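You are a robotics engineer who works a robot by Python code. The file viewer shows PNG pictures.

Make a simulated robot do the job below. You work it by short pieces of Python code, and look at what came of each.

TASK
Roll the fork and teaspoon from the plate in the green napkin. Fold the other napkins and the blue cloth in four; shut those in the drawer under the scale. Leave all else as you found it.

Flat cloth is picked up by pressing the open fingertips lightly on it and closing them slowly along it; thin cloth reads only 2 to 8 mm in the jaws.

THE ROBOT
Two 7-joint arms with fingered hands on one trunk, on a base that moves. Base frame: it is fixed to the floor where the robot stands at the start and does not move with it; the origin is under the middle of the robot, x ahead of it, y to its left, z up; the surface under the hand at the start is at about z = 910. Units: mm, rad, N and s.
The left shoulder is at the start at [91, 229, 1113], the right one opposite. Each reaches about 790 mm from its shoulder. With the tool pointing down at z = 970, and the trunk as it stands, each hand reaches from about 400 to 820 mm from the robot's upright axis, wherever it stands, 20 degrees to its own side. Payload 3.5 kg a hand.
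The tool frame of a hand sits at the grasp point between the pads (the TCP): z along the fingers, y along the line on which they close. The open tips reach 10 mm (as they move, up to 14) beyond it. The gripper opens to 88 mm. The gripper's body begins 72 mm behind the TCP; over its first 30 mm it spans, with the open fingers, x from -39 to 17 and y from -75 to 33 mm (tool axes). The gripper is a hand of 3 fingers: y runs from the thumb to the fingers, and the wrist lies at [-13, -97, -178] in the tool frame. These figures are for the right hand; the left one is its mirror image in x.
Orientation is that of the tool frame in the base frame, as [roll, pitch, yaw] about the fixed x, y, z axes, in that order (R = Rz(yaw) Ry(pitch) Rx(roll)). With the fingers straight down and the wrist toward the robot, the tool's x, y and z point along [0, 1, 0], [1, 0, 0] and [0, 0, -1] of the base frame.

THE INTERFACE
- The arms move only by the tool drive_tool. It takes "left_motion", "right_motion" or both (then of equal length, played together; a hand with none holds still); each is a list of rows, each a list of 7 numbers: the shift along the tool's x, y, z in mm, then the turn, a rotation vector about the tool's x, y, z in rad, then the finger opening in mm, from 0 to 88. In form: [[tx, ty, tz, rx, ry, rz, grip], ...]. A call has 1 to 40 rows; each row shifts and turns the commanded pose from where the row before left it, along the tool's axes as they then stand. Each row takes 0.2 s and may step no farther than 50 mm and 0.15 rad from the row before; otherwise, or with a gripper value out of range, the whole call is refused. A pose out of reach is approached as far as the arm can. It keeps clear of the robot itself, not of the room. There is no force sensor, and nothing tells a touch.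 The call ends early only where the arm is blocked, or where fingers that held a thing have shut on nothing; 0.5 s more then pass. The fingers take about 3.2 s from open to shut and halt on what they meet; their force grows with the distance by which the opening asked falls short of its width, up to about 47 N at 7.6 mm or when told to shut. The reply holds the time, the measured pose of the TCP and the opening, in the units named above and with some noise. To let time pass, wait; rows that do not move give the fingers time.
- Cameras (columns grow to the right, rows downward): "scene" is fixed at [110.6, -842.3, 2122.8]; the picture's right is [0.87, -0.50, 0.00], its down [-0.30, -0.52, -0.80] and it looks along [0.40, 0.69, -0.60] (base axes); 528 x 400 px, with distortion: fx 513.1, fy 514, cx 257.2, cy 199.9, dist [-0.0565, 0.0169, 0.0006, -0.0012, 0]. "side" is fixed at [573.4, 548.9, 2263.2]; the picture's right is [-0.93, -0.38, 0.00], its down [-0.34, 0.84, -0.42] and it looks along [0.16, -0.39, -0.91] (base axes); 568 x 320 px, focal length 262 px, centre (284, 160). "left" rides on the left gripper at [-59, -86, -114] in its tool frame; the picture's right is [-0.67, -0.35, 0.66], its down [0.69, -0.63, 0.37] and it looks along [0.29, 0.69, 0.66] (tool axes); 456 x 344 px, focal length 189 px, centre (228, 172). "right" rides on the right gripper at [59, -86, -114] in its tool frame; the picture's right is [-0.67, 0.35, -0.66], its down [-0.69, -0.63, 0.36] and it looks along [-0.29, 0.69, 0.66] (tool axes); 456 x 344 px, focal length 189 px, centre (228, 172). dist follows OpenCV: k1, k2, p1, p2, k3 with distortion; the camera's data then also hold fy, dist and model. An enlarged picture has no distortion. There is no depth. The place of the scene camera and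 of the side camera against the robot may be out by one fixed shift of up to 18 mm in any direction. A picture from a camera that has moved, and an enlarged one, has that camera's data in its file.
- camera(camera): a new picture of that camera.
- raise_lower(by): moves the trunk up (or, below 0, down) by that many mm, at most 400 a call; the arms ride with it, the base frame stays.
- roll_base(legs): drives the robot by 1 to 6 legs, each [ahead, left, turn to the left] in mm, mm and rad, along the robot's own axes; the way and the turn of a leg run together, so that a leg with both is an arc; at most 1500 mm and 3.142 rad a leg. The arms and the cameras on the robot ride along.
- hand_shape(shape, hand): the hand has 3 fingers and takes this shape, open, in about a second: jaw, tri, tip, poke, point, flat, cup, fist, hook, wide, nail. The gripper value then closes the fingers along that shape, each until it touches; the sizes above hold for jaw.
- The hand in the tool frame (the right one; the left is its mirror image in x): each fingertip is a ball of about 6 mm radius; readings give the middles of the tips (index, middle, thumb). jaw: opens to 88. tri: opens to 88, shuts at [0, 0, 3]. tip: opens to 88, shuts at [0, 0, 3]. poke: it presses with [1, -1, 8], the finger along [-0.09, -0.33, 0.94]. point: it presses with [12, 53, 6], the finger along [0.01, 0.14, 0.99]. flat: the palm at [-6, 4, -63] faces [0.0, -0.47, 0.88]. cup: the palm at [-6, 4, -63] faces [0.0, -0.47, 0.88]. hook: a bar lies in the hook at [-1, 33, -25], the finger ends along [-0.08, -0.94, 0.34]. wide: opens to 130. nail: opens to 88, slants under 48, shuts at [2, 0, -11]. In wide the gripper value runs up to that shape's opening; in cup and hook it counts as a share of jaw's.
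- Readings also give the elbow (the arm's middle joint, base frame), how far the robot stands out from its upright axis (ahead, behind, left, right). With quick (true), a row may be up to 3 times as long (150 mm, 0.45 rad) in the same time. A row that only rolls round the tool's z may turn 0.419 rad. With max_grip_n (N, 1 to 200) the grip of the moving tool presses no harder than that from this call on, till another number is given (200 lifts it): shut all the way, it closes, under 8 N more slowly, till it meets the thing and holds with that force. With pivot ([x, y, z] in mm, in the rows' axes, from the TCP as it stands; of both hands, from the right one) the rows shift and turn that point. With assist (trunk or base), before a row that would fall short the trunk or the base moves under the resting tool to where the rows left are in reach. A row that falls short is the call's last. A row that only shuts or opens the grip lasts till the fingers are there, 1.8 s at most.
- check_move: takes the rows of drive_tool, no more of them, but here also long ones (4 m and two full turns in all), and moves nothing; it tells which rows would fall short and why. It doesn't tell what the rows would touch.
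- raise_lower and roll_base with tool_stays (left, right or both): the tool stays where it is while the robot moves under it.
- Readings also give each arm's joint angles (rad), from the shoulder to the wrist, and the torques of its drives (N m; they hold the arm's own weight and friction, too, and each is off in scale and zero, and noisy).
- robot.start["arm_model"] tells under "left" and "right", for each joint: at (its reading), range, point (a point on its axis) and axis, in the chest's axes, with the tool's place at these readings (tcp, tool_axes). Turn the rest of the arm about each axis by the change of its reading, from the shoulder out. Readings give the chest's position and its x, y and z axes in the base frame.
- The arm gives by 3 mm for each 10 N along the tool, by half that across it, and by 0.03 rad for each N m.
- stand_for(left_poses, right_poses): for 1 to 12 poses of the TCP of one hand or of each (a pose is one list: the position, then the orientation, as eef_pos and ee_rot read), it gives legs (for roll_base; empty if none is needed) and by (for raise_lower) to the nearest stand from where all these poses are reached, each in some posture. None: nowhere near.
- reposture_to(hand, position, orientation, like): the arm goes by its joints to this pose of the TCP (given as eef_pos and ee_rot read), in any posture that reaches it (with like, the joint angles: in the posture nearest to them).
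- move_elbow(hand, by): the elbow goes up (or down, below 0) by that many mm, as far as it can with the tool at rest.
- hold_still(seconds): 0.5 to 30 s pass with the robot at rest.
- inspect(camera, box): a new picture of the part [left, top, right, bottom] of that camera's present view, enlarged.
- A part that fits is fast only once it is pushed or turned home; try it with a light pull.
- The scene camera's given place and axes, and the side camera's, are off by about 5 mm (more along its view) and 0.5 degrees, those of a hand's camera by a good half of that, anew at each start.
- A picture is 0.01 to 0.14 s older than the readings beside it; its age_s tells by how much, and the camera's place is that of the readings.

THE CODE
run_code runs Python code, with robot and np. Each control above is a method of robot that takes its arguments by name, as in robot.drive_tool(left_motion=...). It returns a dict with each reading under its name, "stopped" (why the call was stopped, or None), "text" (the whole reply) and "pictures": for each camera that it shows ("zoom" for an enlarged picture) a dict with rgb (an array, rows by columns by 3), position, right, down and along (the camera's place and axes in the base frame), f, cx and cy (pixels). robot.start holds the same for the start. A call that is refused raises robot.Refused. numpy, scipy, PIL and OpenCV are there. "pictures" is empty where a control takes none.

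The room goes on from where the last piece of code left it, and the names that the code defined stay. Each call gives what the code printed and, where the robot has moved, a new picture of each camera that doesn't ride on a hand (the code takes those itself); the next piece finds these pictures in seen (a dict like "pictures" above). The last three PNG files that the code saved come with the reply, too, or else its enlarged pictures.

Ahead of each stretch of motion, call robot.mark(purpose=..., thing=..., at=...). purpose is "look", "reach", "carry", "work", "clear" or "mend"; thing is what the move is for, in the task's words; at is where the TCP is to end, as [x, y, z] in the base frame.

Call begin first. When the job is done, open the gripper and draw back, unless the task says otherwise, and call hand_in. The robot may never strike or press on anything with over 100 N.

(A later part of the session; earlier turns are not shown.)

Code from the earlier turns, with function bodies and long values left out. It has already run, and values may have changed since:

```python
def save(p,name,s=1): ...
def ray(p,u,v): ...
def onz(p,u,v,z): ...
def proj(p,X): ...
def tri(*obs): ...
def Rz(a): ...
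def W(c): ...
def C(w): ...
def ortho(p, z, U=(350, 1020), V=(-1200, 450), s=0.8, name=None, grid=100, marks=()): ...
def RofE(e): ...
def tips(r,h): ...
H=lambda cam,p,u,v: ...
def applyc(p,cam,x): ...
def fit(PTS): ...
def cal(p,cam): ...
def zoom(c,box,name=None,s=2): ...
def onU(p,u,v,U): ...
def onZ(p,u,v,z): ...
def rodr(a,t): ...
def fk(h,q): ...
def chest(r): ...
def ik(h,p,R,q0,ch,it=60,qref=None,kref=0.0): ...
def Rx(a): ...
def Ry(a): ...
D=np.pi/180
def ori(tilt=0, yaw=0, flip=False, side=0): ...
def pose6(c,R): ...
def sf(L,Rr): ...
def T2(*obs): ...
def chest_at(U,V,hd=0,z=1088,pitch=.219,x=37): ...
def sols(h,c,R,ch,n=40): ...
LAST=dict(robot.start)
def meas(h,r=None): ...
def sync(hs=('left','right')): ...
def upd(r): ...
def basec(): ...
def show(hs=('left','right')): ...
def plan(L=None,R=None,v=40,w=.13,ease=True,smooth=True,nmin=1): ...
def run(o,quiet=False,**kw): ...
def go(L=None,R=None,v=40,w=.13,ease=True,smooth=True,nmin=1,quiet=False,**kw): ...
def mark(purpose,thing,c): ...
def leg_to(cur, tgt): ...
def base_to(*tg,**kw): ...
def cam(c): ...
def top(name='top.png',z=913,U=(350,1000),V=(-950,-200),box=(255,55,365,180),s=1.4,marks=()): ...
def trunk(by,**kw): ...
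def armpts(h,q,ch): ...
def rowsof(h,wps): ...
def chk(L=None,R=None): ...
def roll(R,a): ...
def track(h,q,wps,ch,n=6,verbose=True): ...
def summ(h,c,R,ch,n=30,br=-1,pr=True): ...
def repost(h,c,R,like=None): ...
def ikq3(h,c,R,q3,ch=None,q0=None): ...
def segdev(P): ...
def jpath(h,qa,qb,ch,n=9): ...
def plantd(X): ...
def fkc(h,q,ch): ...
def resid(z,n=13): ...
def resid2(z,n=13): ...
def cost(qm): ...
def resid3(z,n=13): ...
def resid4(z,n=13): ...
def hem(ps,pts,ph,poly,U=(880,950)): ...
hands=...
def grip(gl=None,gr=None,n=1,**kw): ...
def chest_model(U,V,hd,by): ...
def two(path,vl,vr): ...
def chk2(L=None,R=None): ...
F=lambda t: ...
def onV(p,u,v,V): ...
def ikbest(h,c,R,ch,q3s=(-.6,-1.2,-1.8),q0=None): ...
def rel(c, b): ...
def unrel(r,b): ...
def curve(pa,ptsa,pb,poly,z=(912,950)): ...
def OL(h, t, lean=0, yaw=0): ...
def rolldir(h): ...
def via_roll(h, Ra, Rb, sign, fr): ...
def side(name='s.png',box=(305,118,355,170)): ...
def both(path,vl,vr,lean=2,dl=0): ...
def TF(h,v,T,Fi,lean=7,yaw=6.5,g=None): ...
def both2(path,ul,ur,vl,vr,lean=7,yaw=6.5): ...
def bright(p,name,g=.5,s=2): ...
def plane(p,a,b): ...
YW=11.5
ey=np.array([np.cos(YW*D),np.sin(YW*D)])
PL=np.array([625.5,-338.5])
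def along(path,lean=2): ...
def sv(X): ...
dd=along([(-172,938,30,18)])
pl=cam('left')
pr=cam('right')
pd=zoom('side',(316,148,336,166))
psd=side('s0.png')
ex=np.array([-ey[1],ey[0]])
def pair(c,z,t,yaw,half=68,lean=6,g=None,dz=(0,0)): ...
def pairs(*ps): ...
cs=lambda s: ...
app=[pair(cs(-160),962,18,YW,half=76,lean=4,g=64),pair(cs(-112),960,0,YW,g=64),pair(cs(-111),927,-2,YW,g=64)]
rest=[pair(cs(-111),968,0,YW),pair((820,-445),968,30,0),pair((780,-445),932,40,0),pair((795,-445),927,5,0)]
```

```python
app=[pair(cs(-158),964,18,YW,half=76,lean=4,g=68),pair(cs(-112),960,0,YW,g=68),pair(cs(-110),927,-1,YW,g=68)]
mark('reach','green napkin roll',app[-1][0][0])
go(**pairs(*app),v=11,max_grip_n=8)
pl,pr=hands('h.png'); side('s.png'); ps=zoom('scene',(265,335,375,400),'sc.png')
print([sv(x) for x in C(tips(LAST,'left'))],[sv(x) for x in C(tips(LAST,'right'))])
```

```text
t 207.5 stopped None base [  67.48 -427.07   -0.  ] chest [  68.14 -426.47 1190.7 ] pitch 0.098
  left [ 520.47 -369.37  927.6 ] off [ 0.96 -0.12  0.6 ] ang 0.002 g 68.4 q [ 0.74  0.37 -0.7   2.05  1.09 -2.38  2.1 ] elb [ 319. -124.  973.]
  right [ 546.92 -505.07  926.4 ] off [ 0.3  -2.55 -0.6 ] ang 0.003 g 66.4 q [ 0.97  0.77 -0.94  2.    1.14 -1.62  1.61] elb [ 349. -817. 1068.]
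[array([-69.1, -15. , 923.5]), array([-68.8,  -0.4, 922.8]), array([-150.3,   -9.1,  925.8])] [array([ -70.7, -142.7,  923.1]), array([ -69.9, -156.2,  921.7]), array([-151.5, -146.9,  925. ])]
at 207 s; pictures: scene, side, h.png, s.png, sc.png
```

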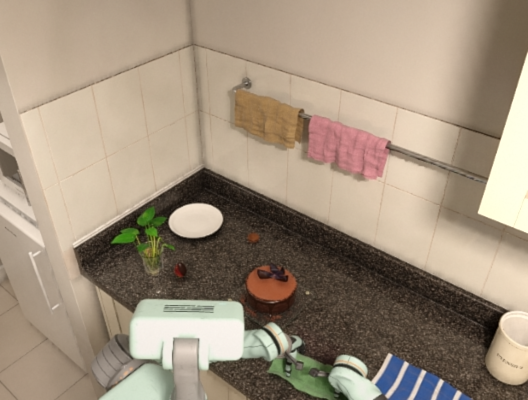

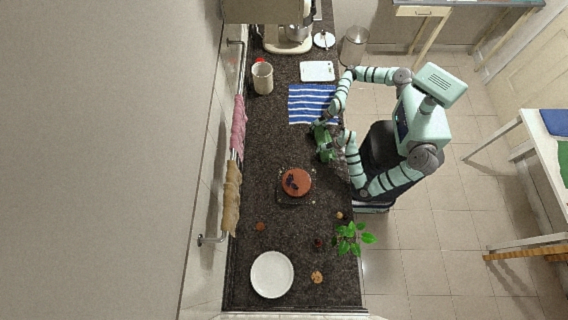

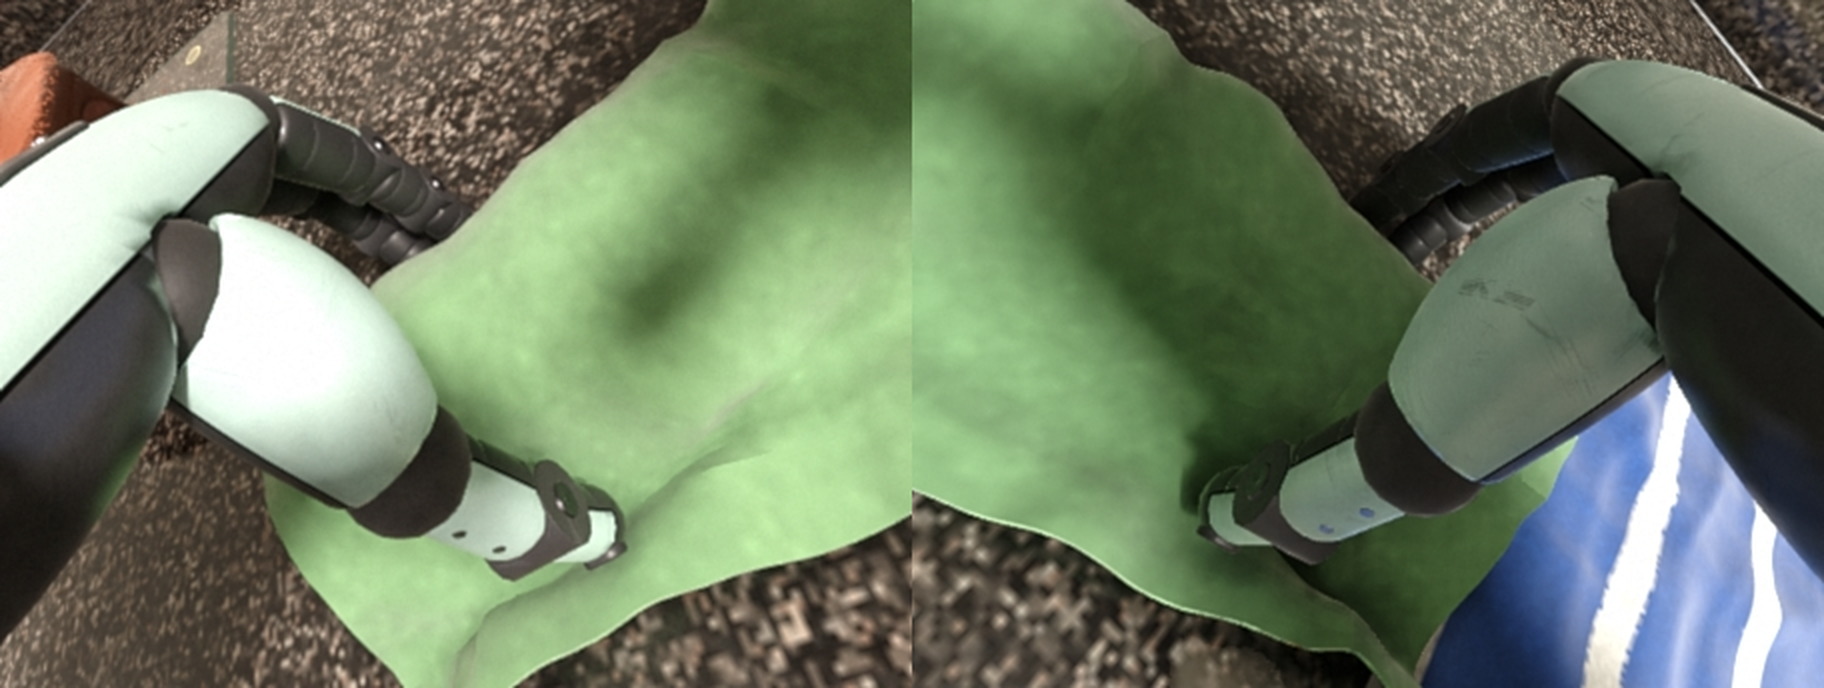

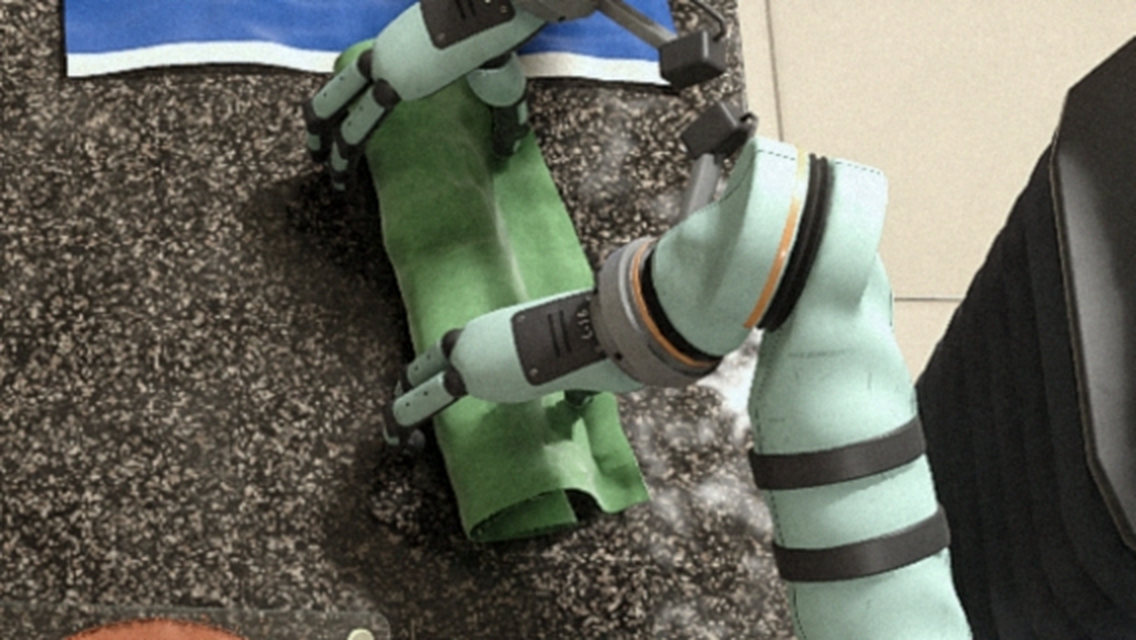

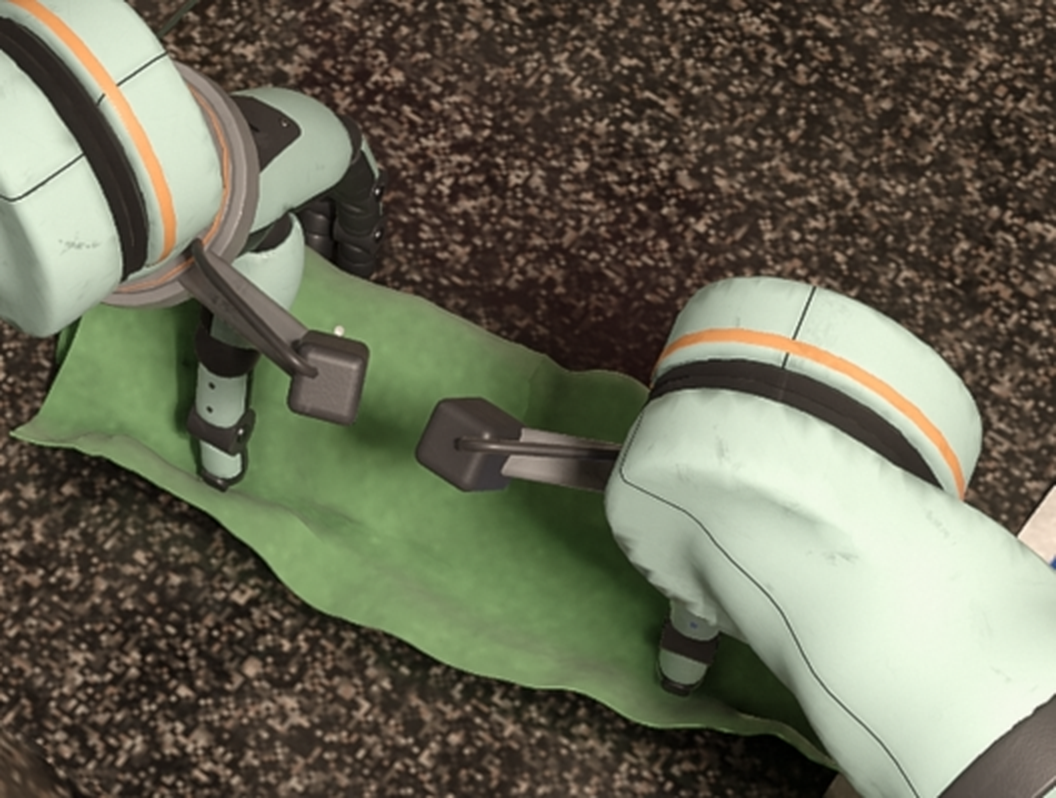

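```python
mark('work','green napkin roll: turn it onto its seam',app[-1][0][0])
go(**pairs(pair(cs(-110),924.5,0.5,YW,g=0,dz=(0,1))),nmin=12,ease=False,max_grip_n=8)
pl,pr=hands('h.png'); side('s.png'); ps=zoom('scene',(265,335,375,400),'sc.png')
print([sv(x) for x in C(tips(LAST,'left'))],[sv(x) for x in C(tips(LAST,'right'))])
```

```text
t 210.4 stopped None base [  67.39 -427.03   -0.  ] chest [  67.58 -426.25 1190.7 ] pitch 0.097
  left [ 520.41 -369.24  926.  ] off [0.91 0.01 1.5 ] ang 0.006 g 0.0 q [ 0.73  0.38 -0.72  2.05  1.05 -2.36  2.1 ] elb [ 317. -122.  972.]
  right [ 547.05 -505.01  926.3 ] off [ 0.43 -2.49  0.8 ] ang 0.007 g 16.2 q [ 0.96  0.77 -0.94  2.01  1.11 -1.61  1.61] elb [ 347. -819. 1066.]
[array([-104.9,  -14.4,  922.5]), array([-108.4,   -0.9,  921.1]), array([-124.7,   -8.9,  922.9])] [array([-101.3, -141.8,  922.5]), array([-101.3, -155.7,  921.1]), array([-137.1, -146.8,  923.1])]
at 211 s; pictures: scene, side, h.png, s.png, sc.png
```

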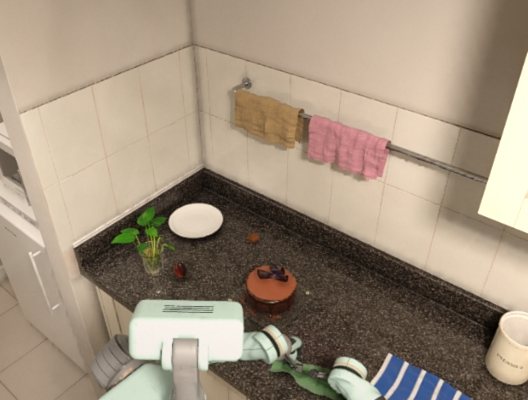

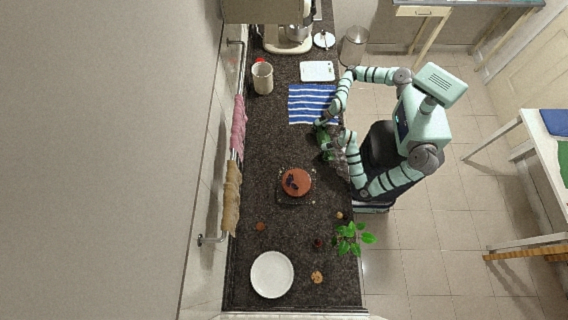

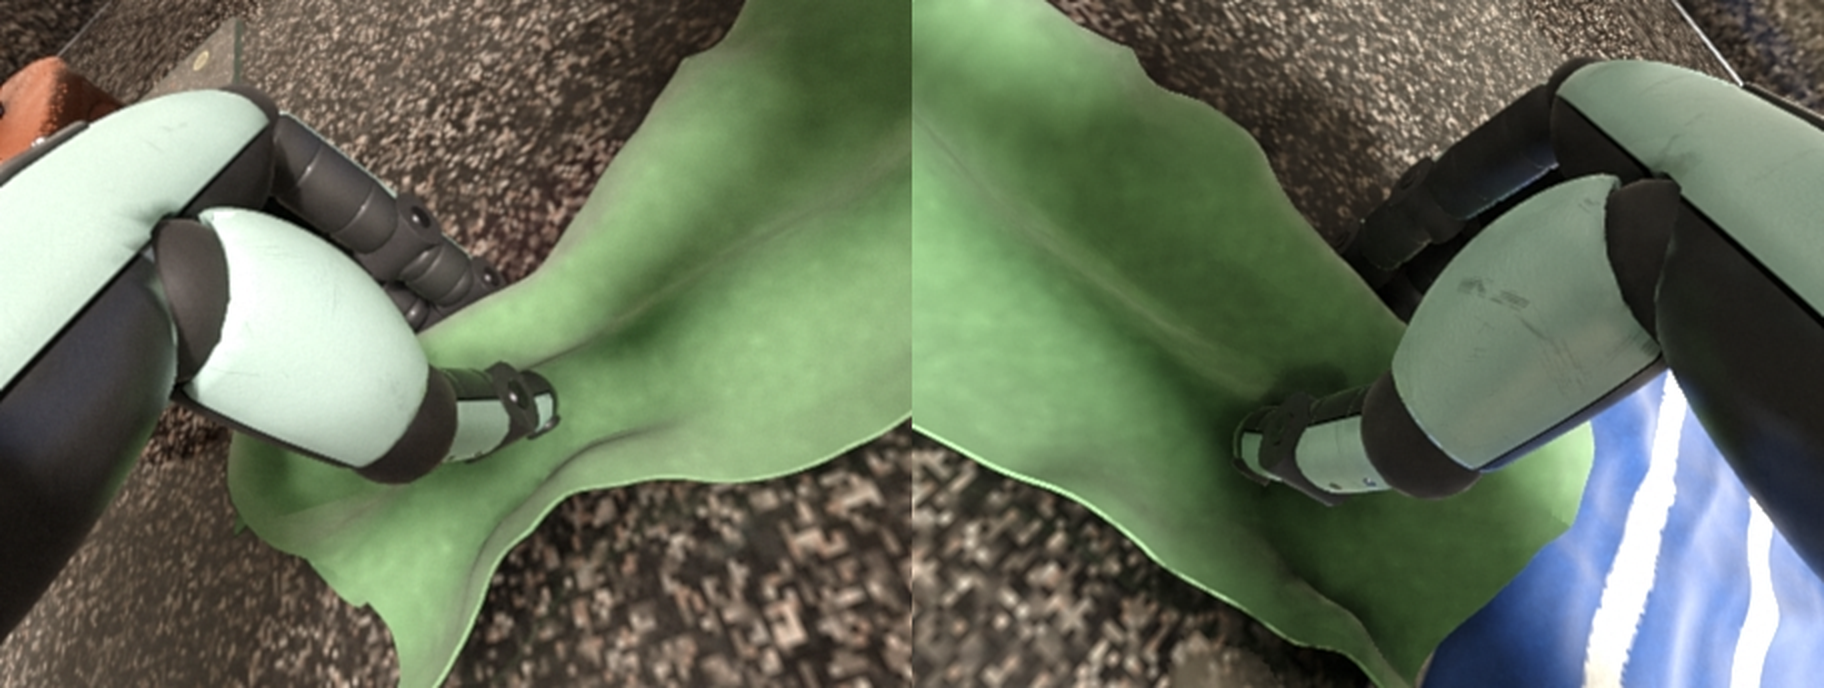

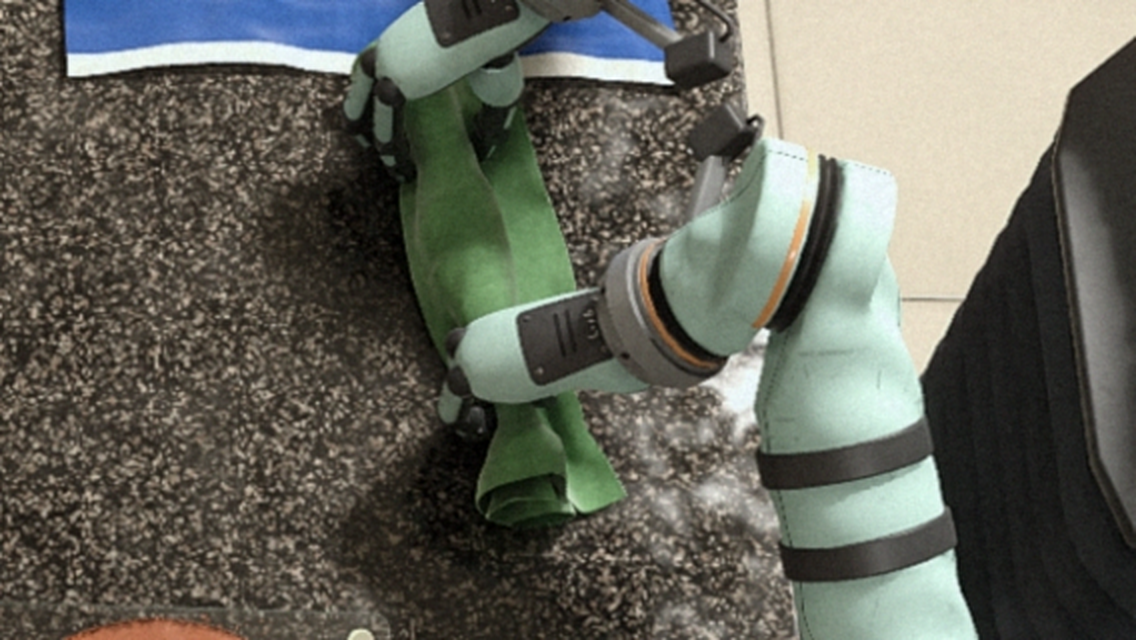

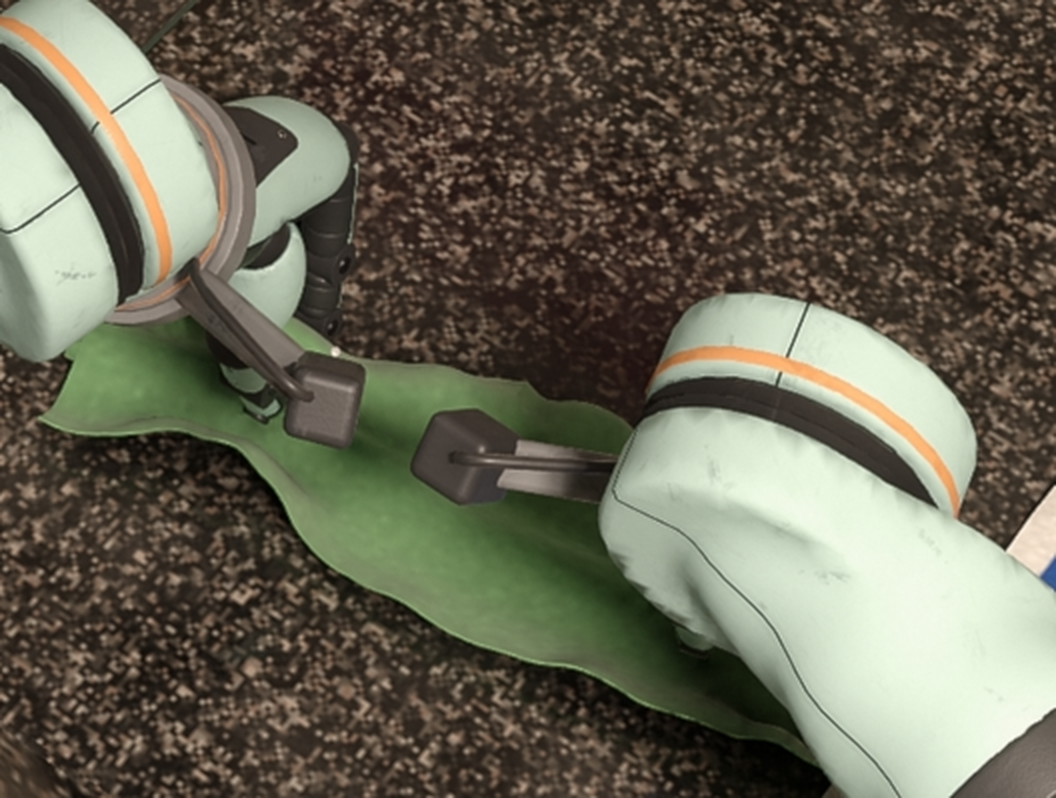

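```python
mark('carry','green napkin roll',(795,-377,927))
go(**pairs(pair(cs(-110),945,2,YW,dz=(0,1)),pair(cs(-95),972,15,YW-1)),v=12)
pl,pr=hands('h.png'); side('s.png'); ps=zoom('scene',(265,325,375,400),'sc.png')
```

```text
t 212.5 stopped None base [  67.39 -427.03   -0.  ] chest [  68.33 -426.54 1190.3 ] pitch 0.098
  left [ 535.98 -367.2   973.  ] off [ 0.62 -1.17  1.  ] ang 0.002 g 0.0 q [ 0.8   0.44 -0.8   2.15  0.87 -2.33  2.1 ] elb [ 332. -111.  990.]
  right [ 560.27 -501.86  971.8 ] off [ 0.12 -2.1  -0.2 ] ang 0.003 g 7.0 q [ 0.93  0.79 -0.9   2.14  0.87 -1.6   1.67] elb [ 341. -826. 1064.]
at 213 s; pictures: scene, side, h.png, s.png, sc.png
```

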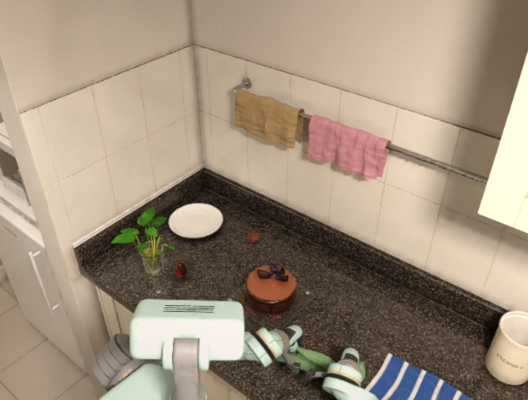

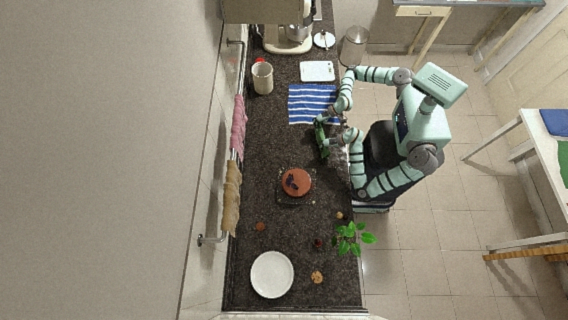

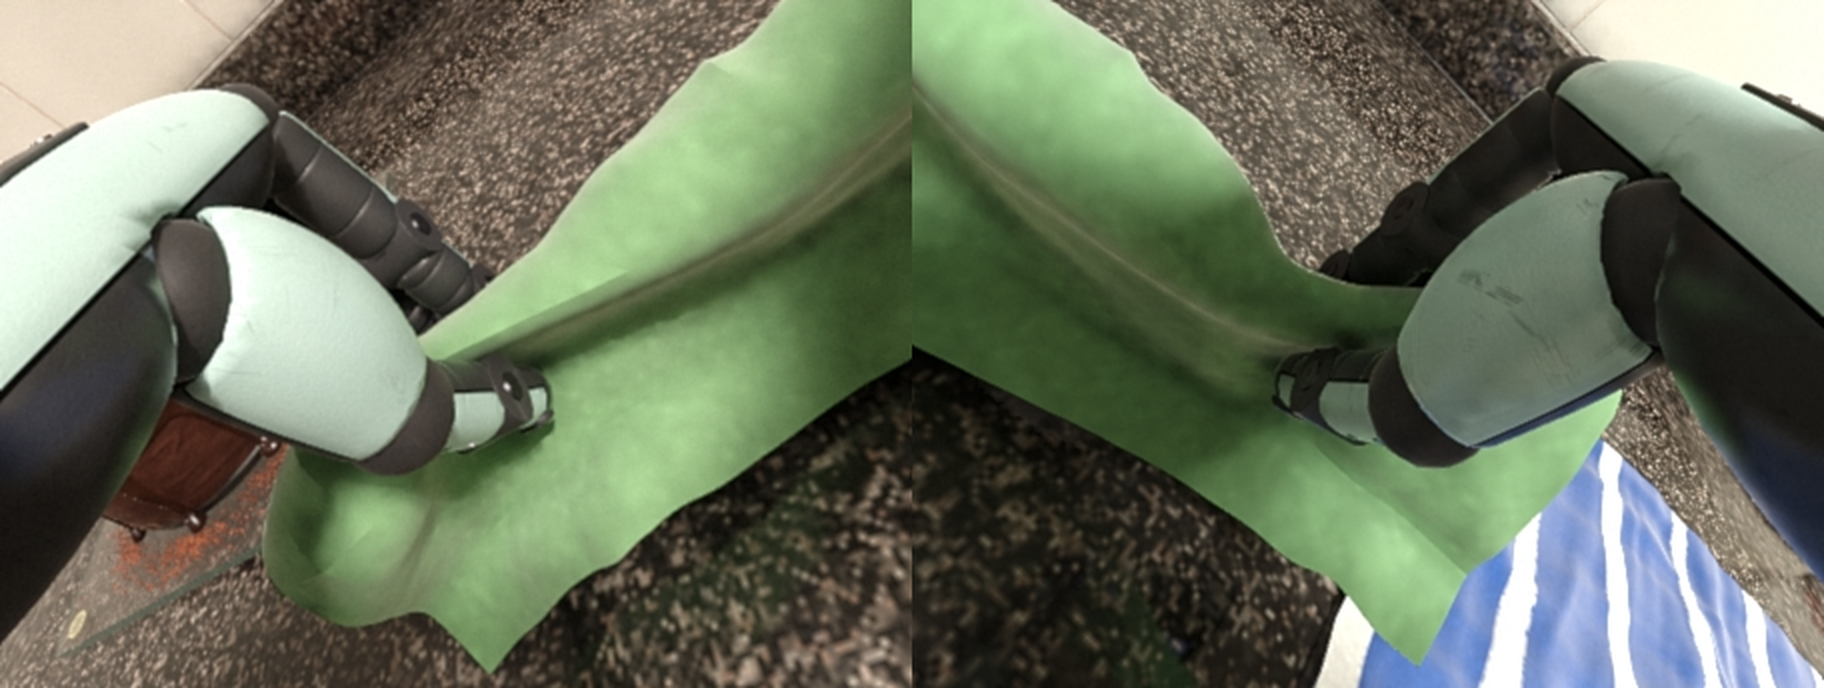

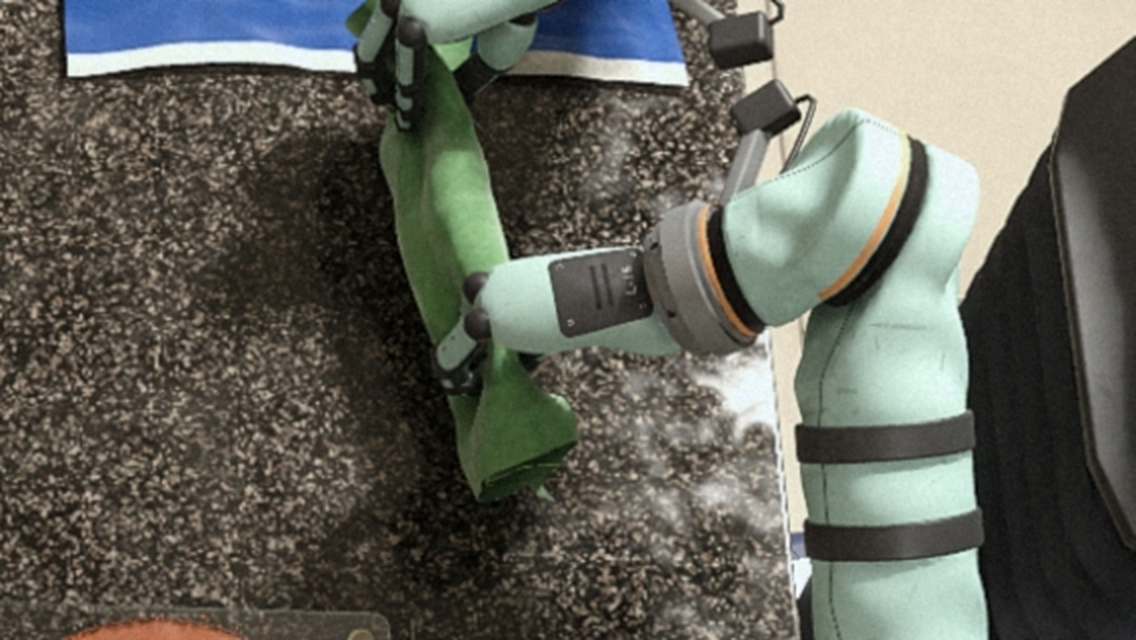

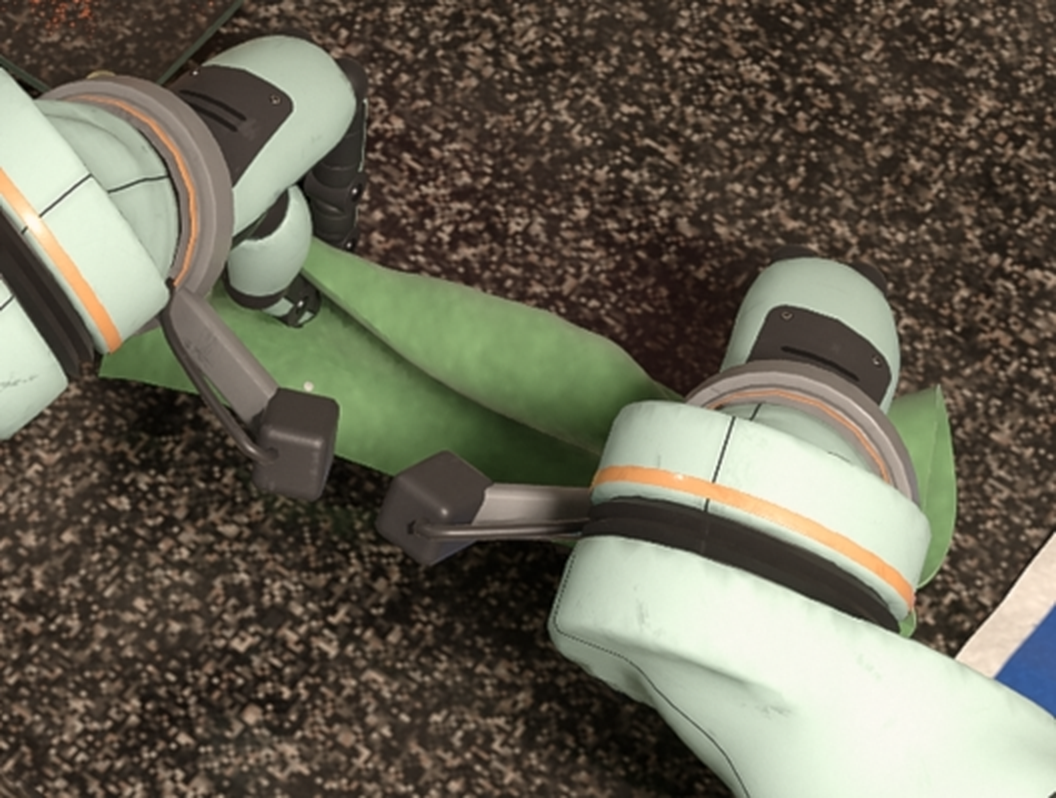

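```python
pl=cam('left'); pr=cam('right')
save(np.hstack([pl['rgb'],pr['rgb']]),'lr.png',2)
ps=zoom('scene',(265,325,375,400)); psd=side('s.png')
pd=zoom('side',(316,146,336,164)); bright(pd,'s2.png',.6)
```

```text
at 213 s; pictures: lr.png, s.png, s2.png
```

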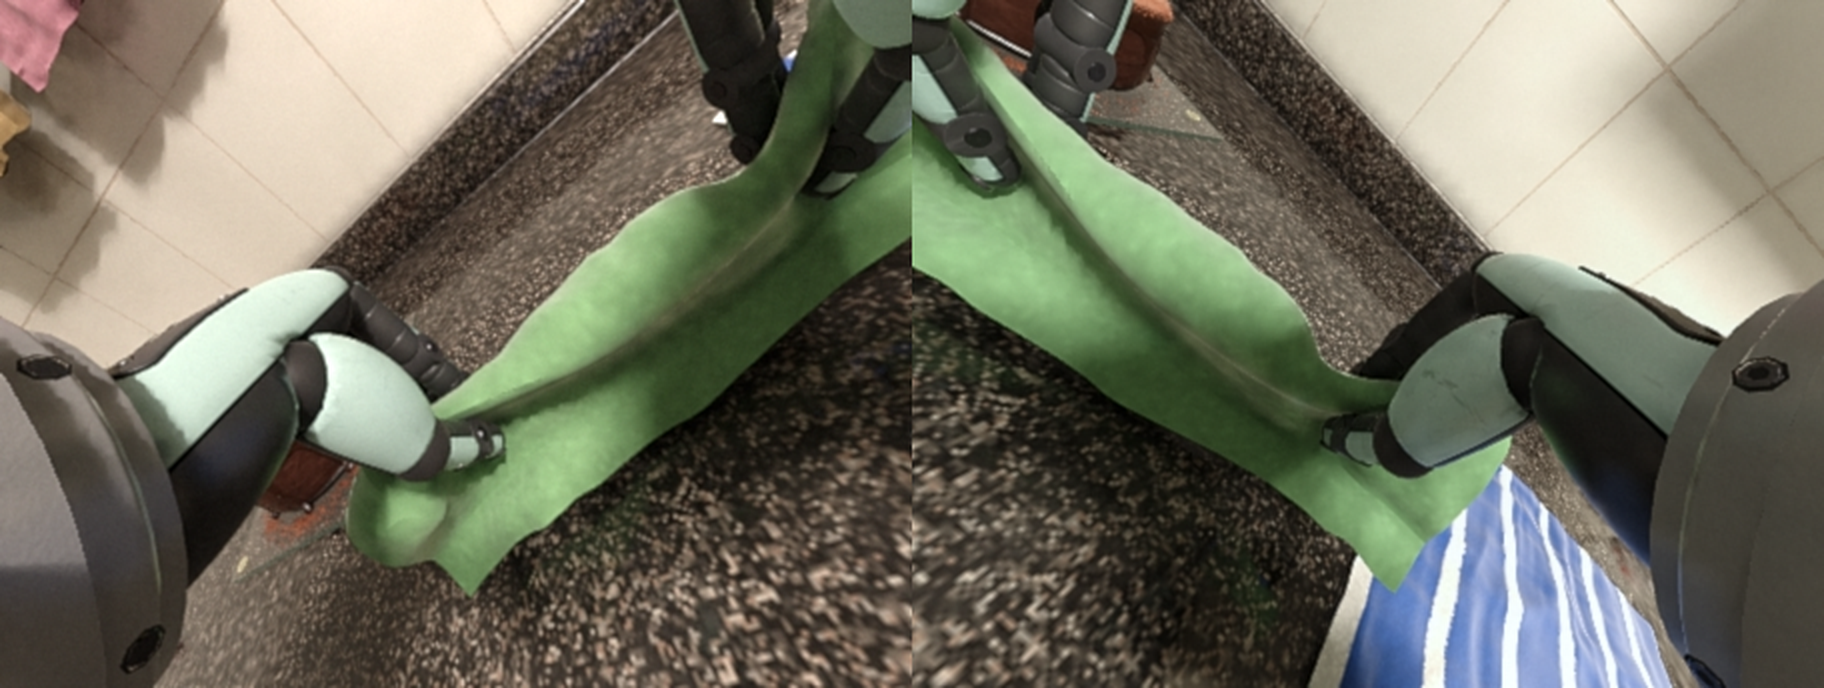

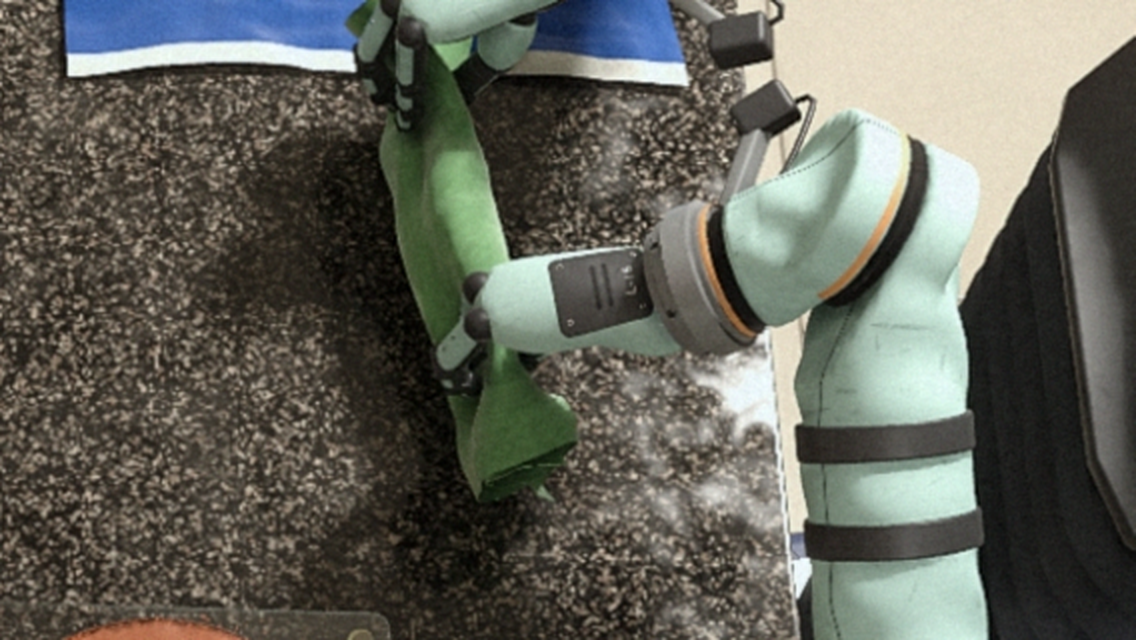

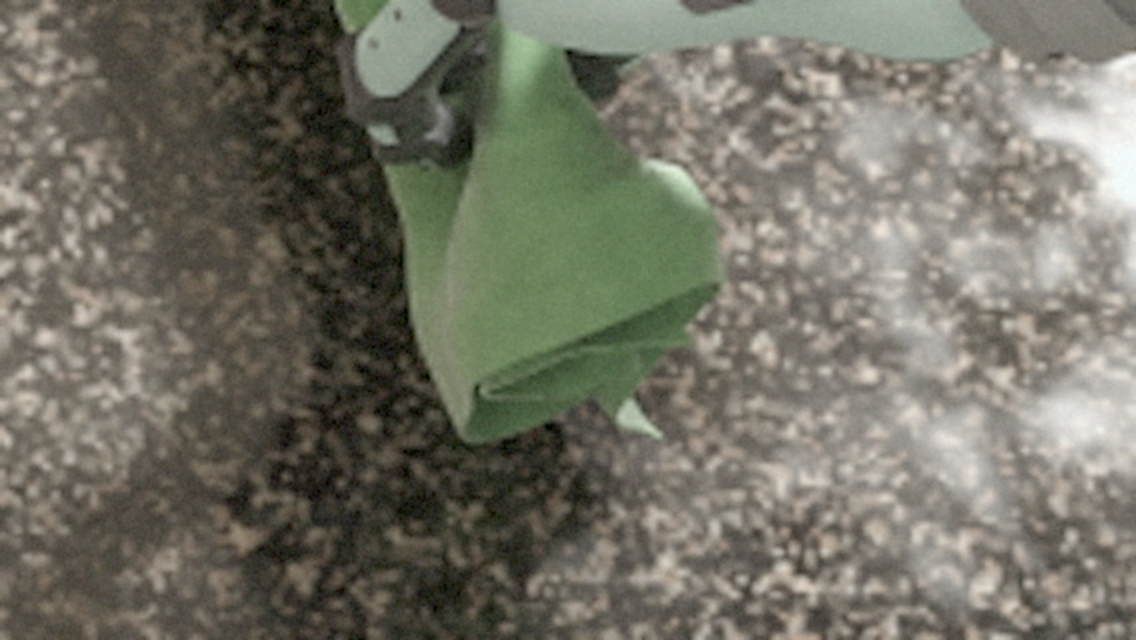

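```python
X,e=T2((pl,473/2,598/2),(pd,662,437),(ps,100,376)); print(X,e,sv(X))
for X in curve(ps,[(190,391),(340,460),(385,472),(560,546)],pl,np.array([(473,598),(515,540),(545,527),(580,495),(660,437),(700,412),(760,355),(840,285),(911,237)])/2,z=(912,975)): print(sv(X))
X,e=T2((pr,(1395-912)/2,593/2),(ps,910,636)); print(X,e,sv(X))
```

```text
[ 493.55 -322.64  923.55] [1.0, 0.3, 1.0] [-126.1   41.9  923.5]
   [ 500.1 -350.9  934.8] 0.0
   [ 522.  -389.1  912. ] 1.5
   [ 507.1 -413.1  944.8] 0.0
   [ 538.  -453.7  912. ] 0.4
[-125.4   12.8  934.8]
[-111.5  -28.9  912. ]
[-130.9  -49.5  944.8]
[-108.7  -95.4  912. ]
[ 536.7  -557.58  955.83] [8.8, 8.8] [-130.7 -197.   955.8]
at 213 s; pictures: none, as the robot has not moved
```

```python
car=[pair((720,-440),980,30,5),pair((865,-445),976,44,0)]
drag=[pair((850,-445),961,44,0),pair((815,-445),946,42,0),pair((775,-445),934,38,0)]
back=[pair((790,-445),927.5,8,0)]
ok=chk2(**pairs(*car,*drag,*back)); print(ok)
if ok:
    go(**pairs(*car),v=32)
    pl=cam('left'); pr=cam('right'); save(np.hstack([pl['rgb'],pr['rgb']]),'lr.png',2)
    psd=zoom('side',(255,115,305,165),'s.png'); ps=zoom('scene',(310,265,420,350),'sc.png')
```

```text
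True
t 217.2 stopped None base [  67.39 -427.03   -0.  ] chest [  70.05 -426.24 1190.3 ] pitch 0.100
  left [ 867.15 -379.46  975.5 ] off [ 2.15 -2.46 -0.5 ] ang 0.004 g 0.0 q [ 1.44  0.05 -1.2   0.14 -0.48 -0.33  2.18] elb [ 405. -279. 1120.]
  right [ 867.77 -515.17  974.1 ] off [ 2.77 -2.17 -1.9 ] ang 0.005 g 0.0 q [ 1.28  0.23 -0.86  0.5  -0.43 -0.41  1.79] elb [ 407. -642. 1095.]
at 217 s; pictures: scene, side, lr.png, s.png, sc.png
```

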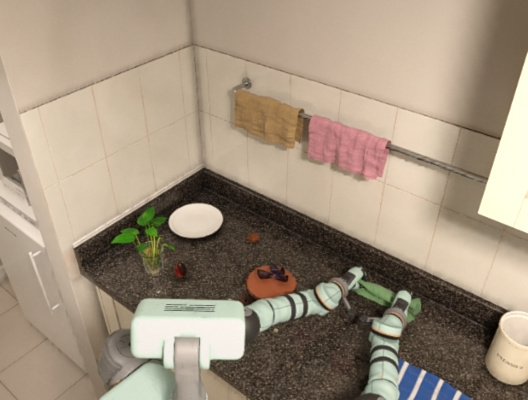

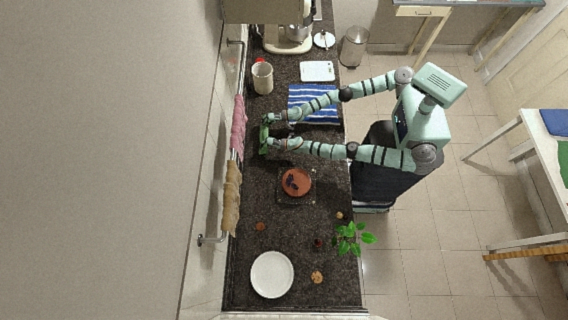

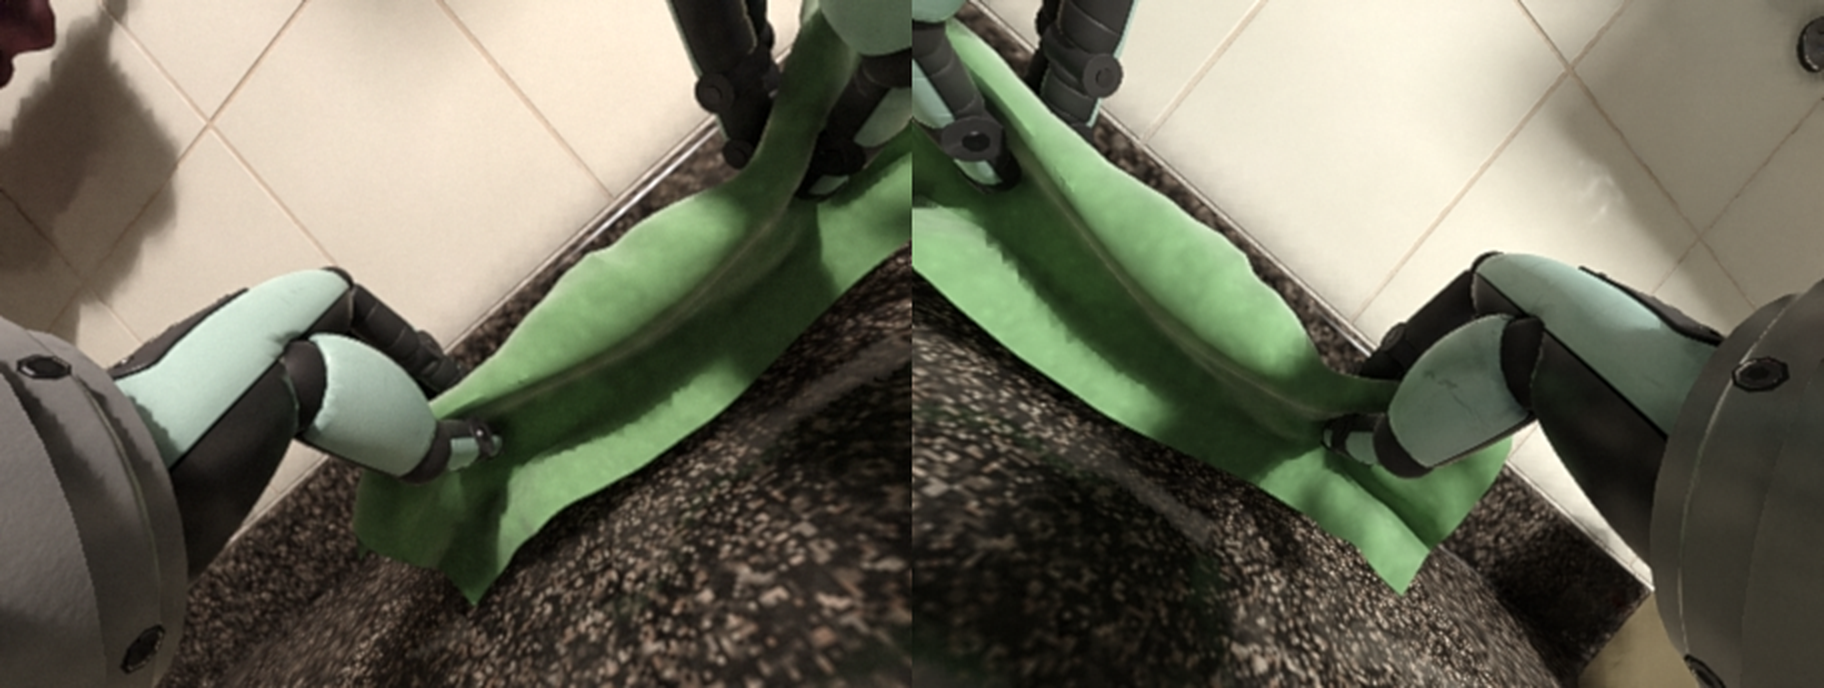

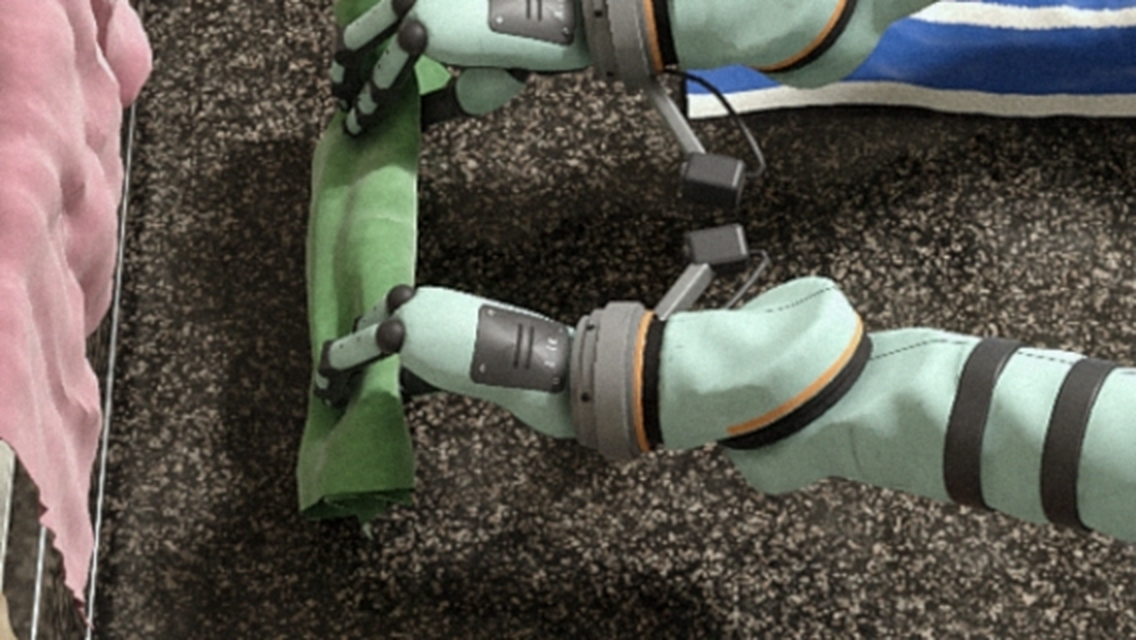

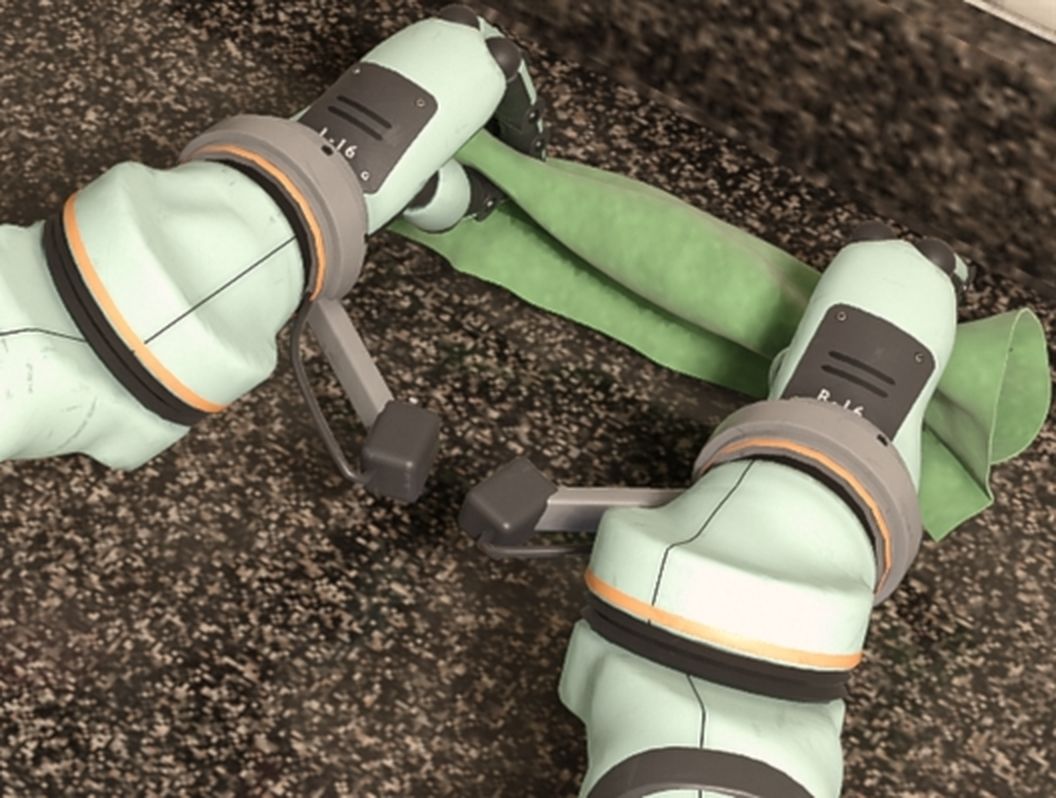

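```python
show()
print(T2((pr,(1403-912)/2,594/2),(ps,938,540)))
print(T2((pr,(1430-912)/2,549/2),(ps,992,500)))
print(T2((pl,474/2,607/2),(psd,368,533)))
print(T2((pl,515/2,550/2),(ps,457,268)))
print(C(tips(LAST,'left')),C(tips(LAST,'right')))
```

```text
t 217.2 stopped None base [  67.39 -427.03   -0.  ] chest [  70.05 -426.24 1190.3 ] pitch 0.100
  left [ 867.15 -379.46  975.5 ] off [ 2.15 -2.46 -0.5 ] ang 0.004 g 0.0 q [ 1.44  0.05 -1.2   0.14 -0.48 -0.33  2.18] elb [ 405. -279. 1120.]
  right [ 867.77 -515.17  974.1 ] off [ 2.77 -2.17 -1.9 ] ang 0.005 g 0.0 q [ 1.28  0.23 -0.86  0.5  -0.43 -0.41  1.79] elb [ 407. -642. 1095.]
(array([ 828.03, -556.77,  944.96]), [0.2, 0.2])
(array([ 843.37, -565.44,  956.06]), [0.2, 0.2])
(array([ 856.02, -331.2 ,  917.18]), [2.4, 2.4])
(array([ 834.85, -375.25,  939.37]), [5.9, 5.9])
[[ 868.63 -383.75  973.53]
 [ 870.85 -371.95  972.22]
 [ 861.18 -378.22  965.11]] [[ 867.08 -509.81  971.67]
 [ 869.56 -524.35  970.77]
 [ 859.66 -515.83  963.35]]
at 217 s; pictures: none, as the robot has not moved
```

```python
drag=[pair((856,-445),964,54,0),pair((822,-445),949,54,0),pair((765,-445),935,48,0)]
back=[pair((782,-445),927.5,8,0)]
ok=chk2(**pairs(*drag,*back)); print(ok)
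if ok:
    mark('carry','green napkin roll',(765,-377,935))
    go(**pairs(*drag),v=30)
    pl=cam('left'); pr=cam('right'); save(np.hstack([pl['rgb'],pr['rgb']]),'lr.png',2)
    psd=zoom('side',(262,115,312,165),'s.png'); ps=zoom('scene',(295,285,405,370),'sc.png')
```

```text
True
t 219.5 stopped None base [  67.39 -427.03   -0.  ] chest [  69.23 -426.14 1190.2 ] pitch 0.099
  left [ 765.78 -377.46  935.9 ] off [ 0.78 -0.46  0.9 ] ang 0.005 g 0.0 q [ 1.    0.4  -1.01  1.21 -0.34 -0.95  1.96] elb [ 372. -141. 1029.]
  right [ 764.8 -514.8  935.5] off [-0.2 -1.8  0.5] ang 0.002 g 0.0 q [ 0.87  0.41 -0.8   1.27 -0.41 -0.81  1.75] elb [ 346. -729. 1003.]
at 220 s; pictures: scene, side, lr.png, s.png, sc.png
```

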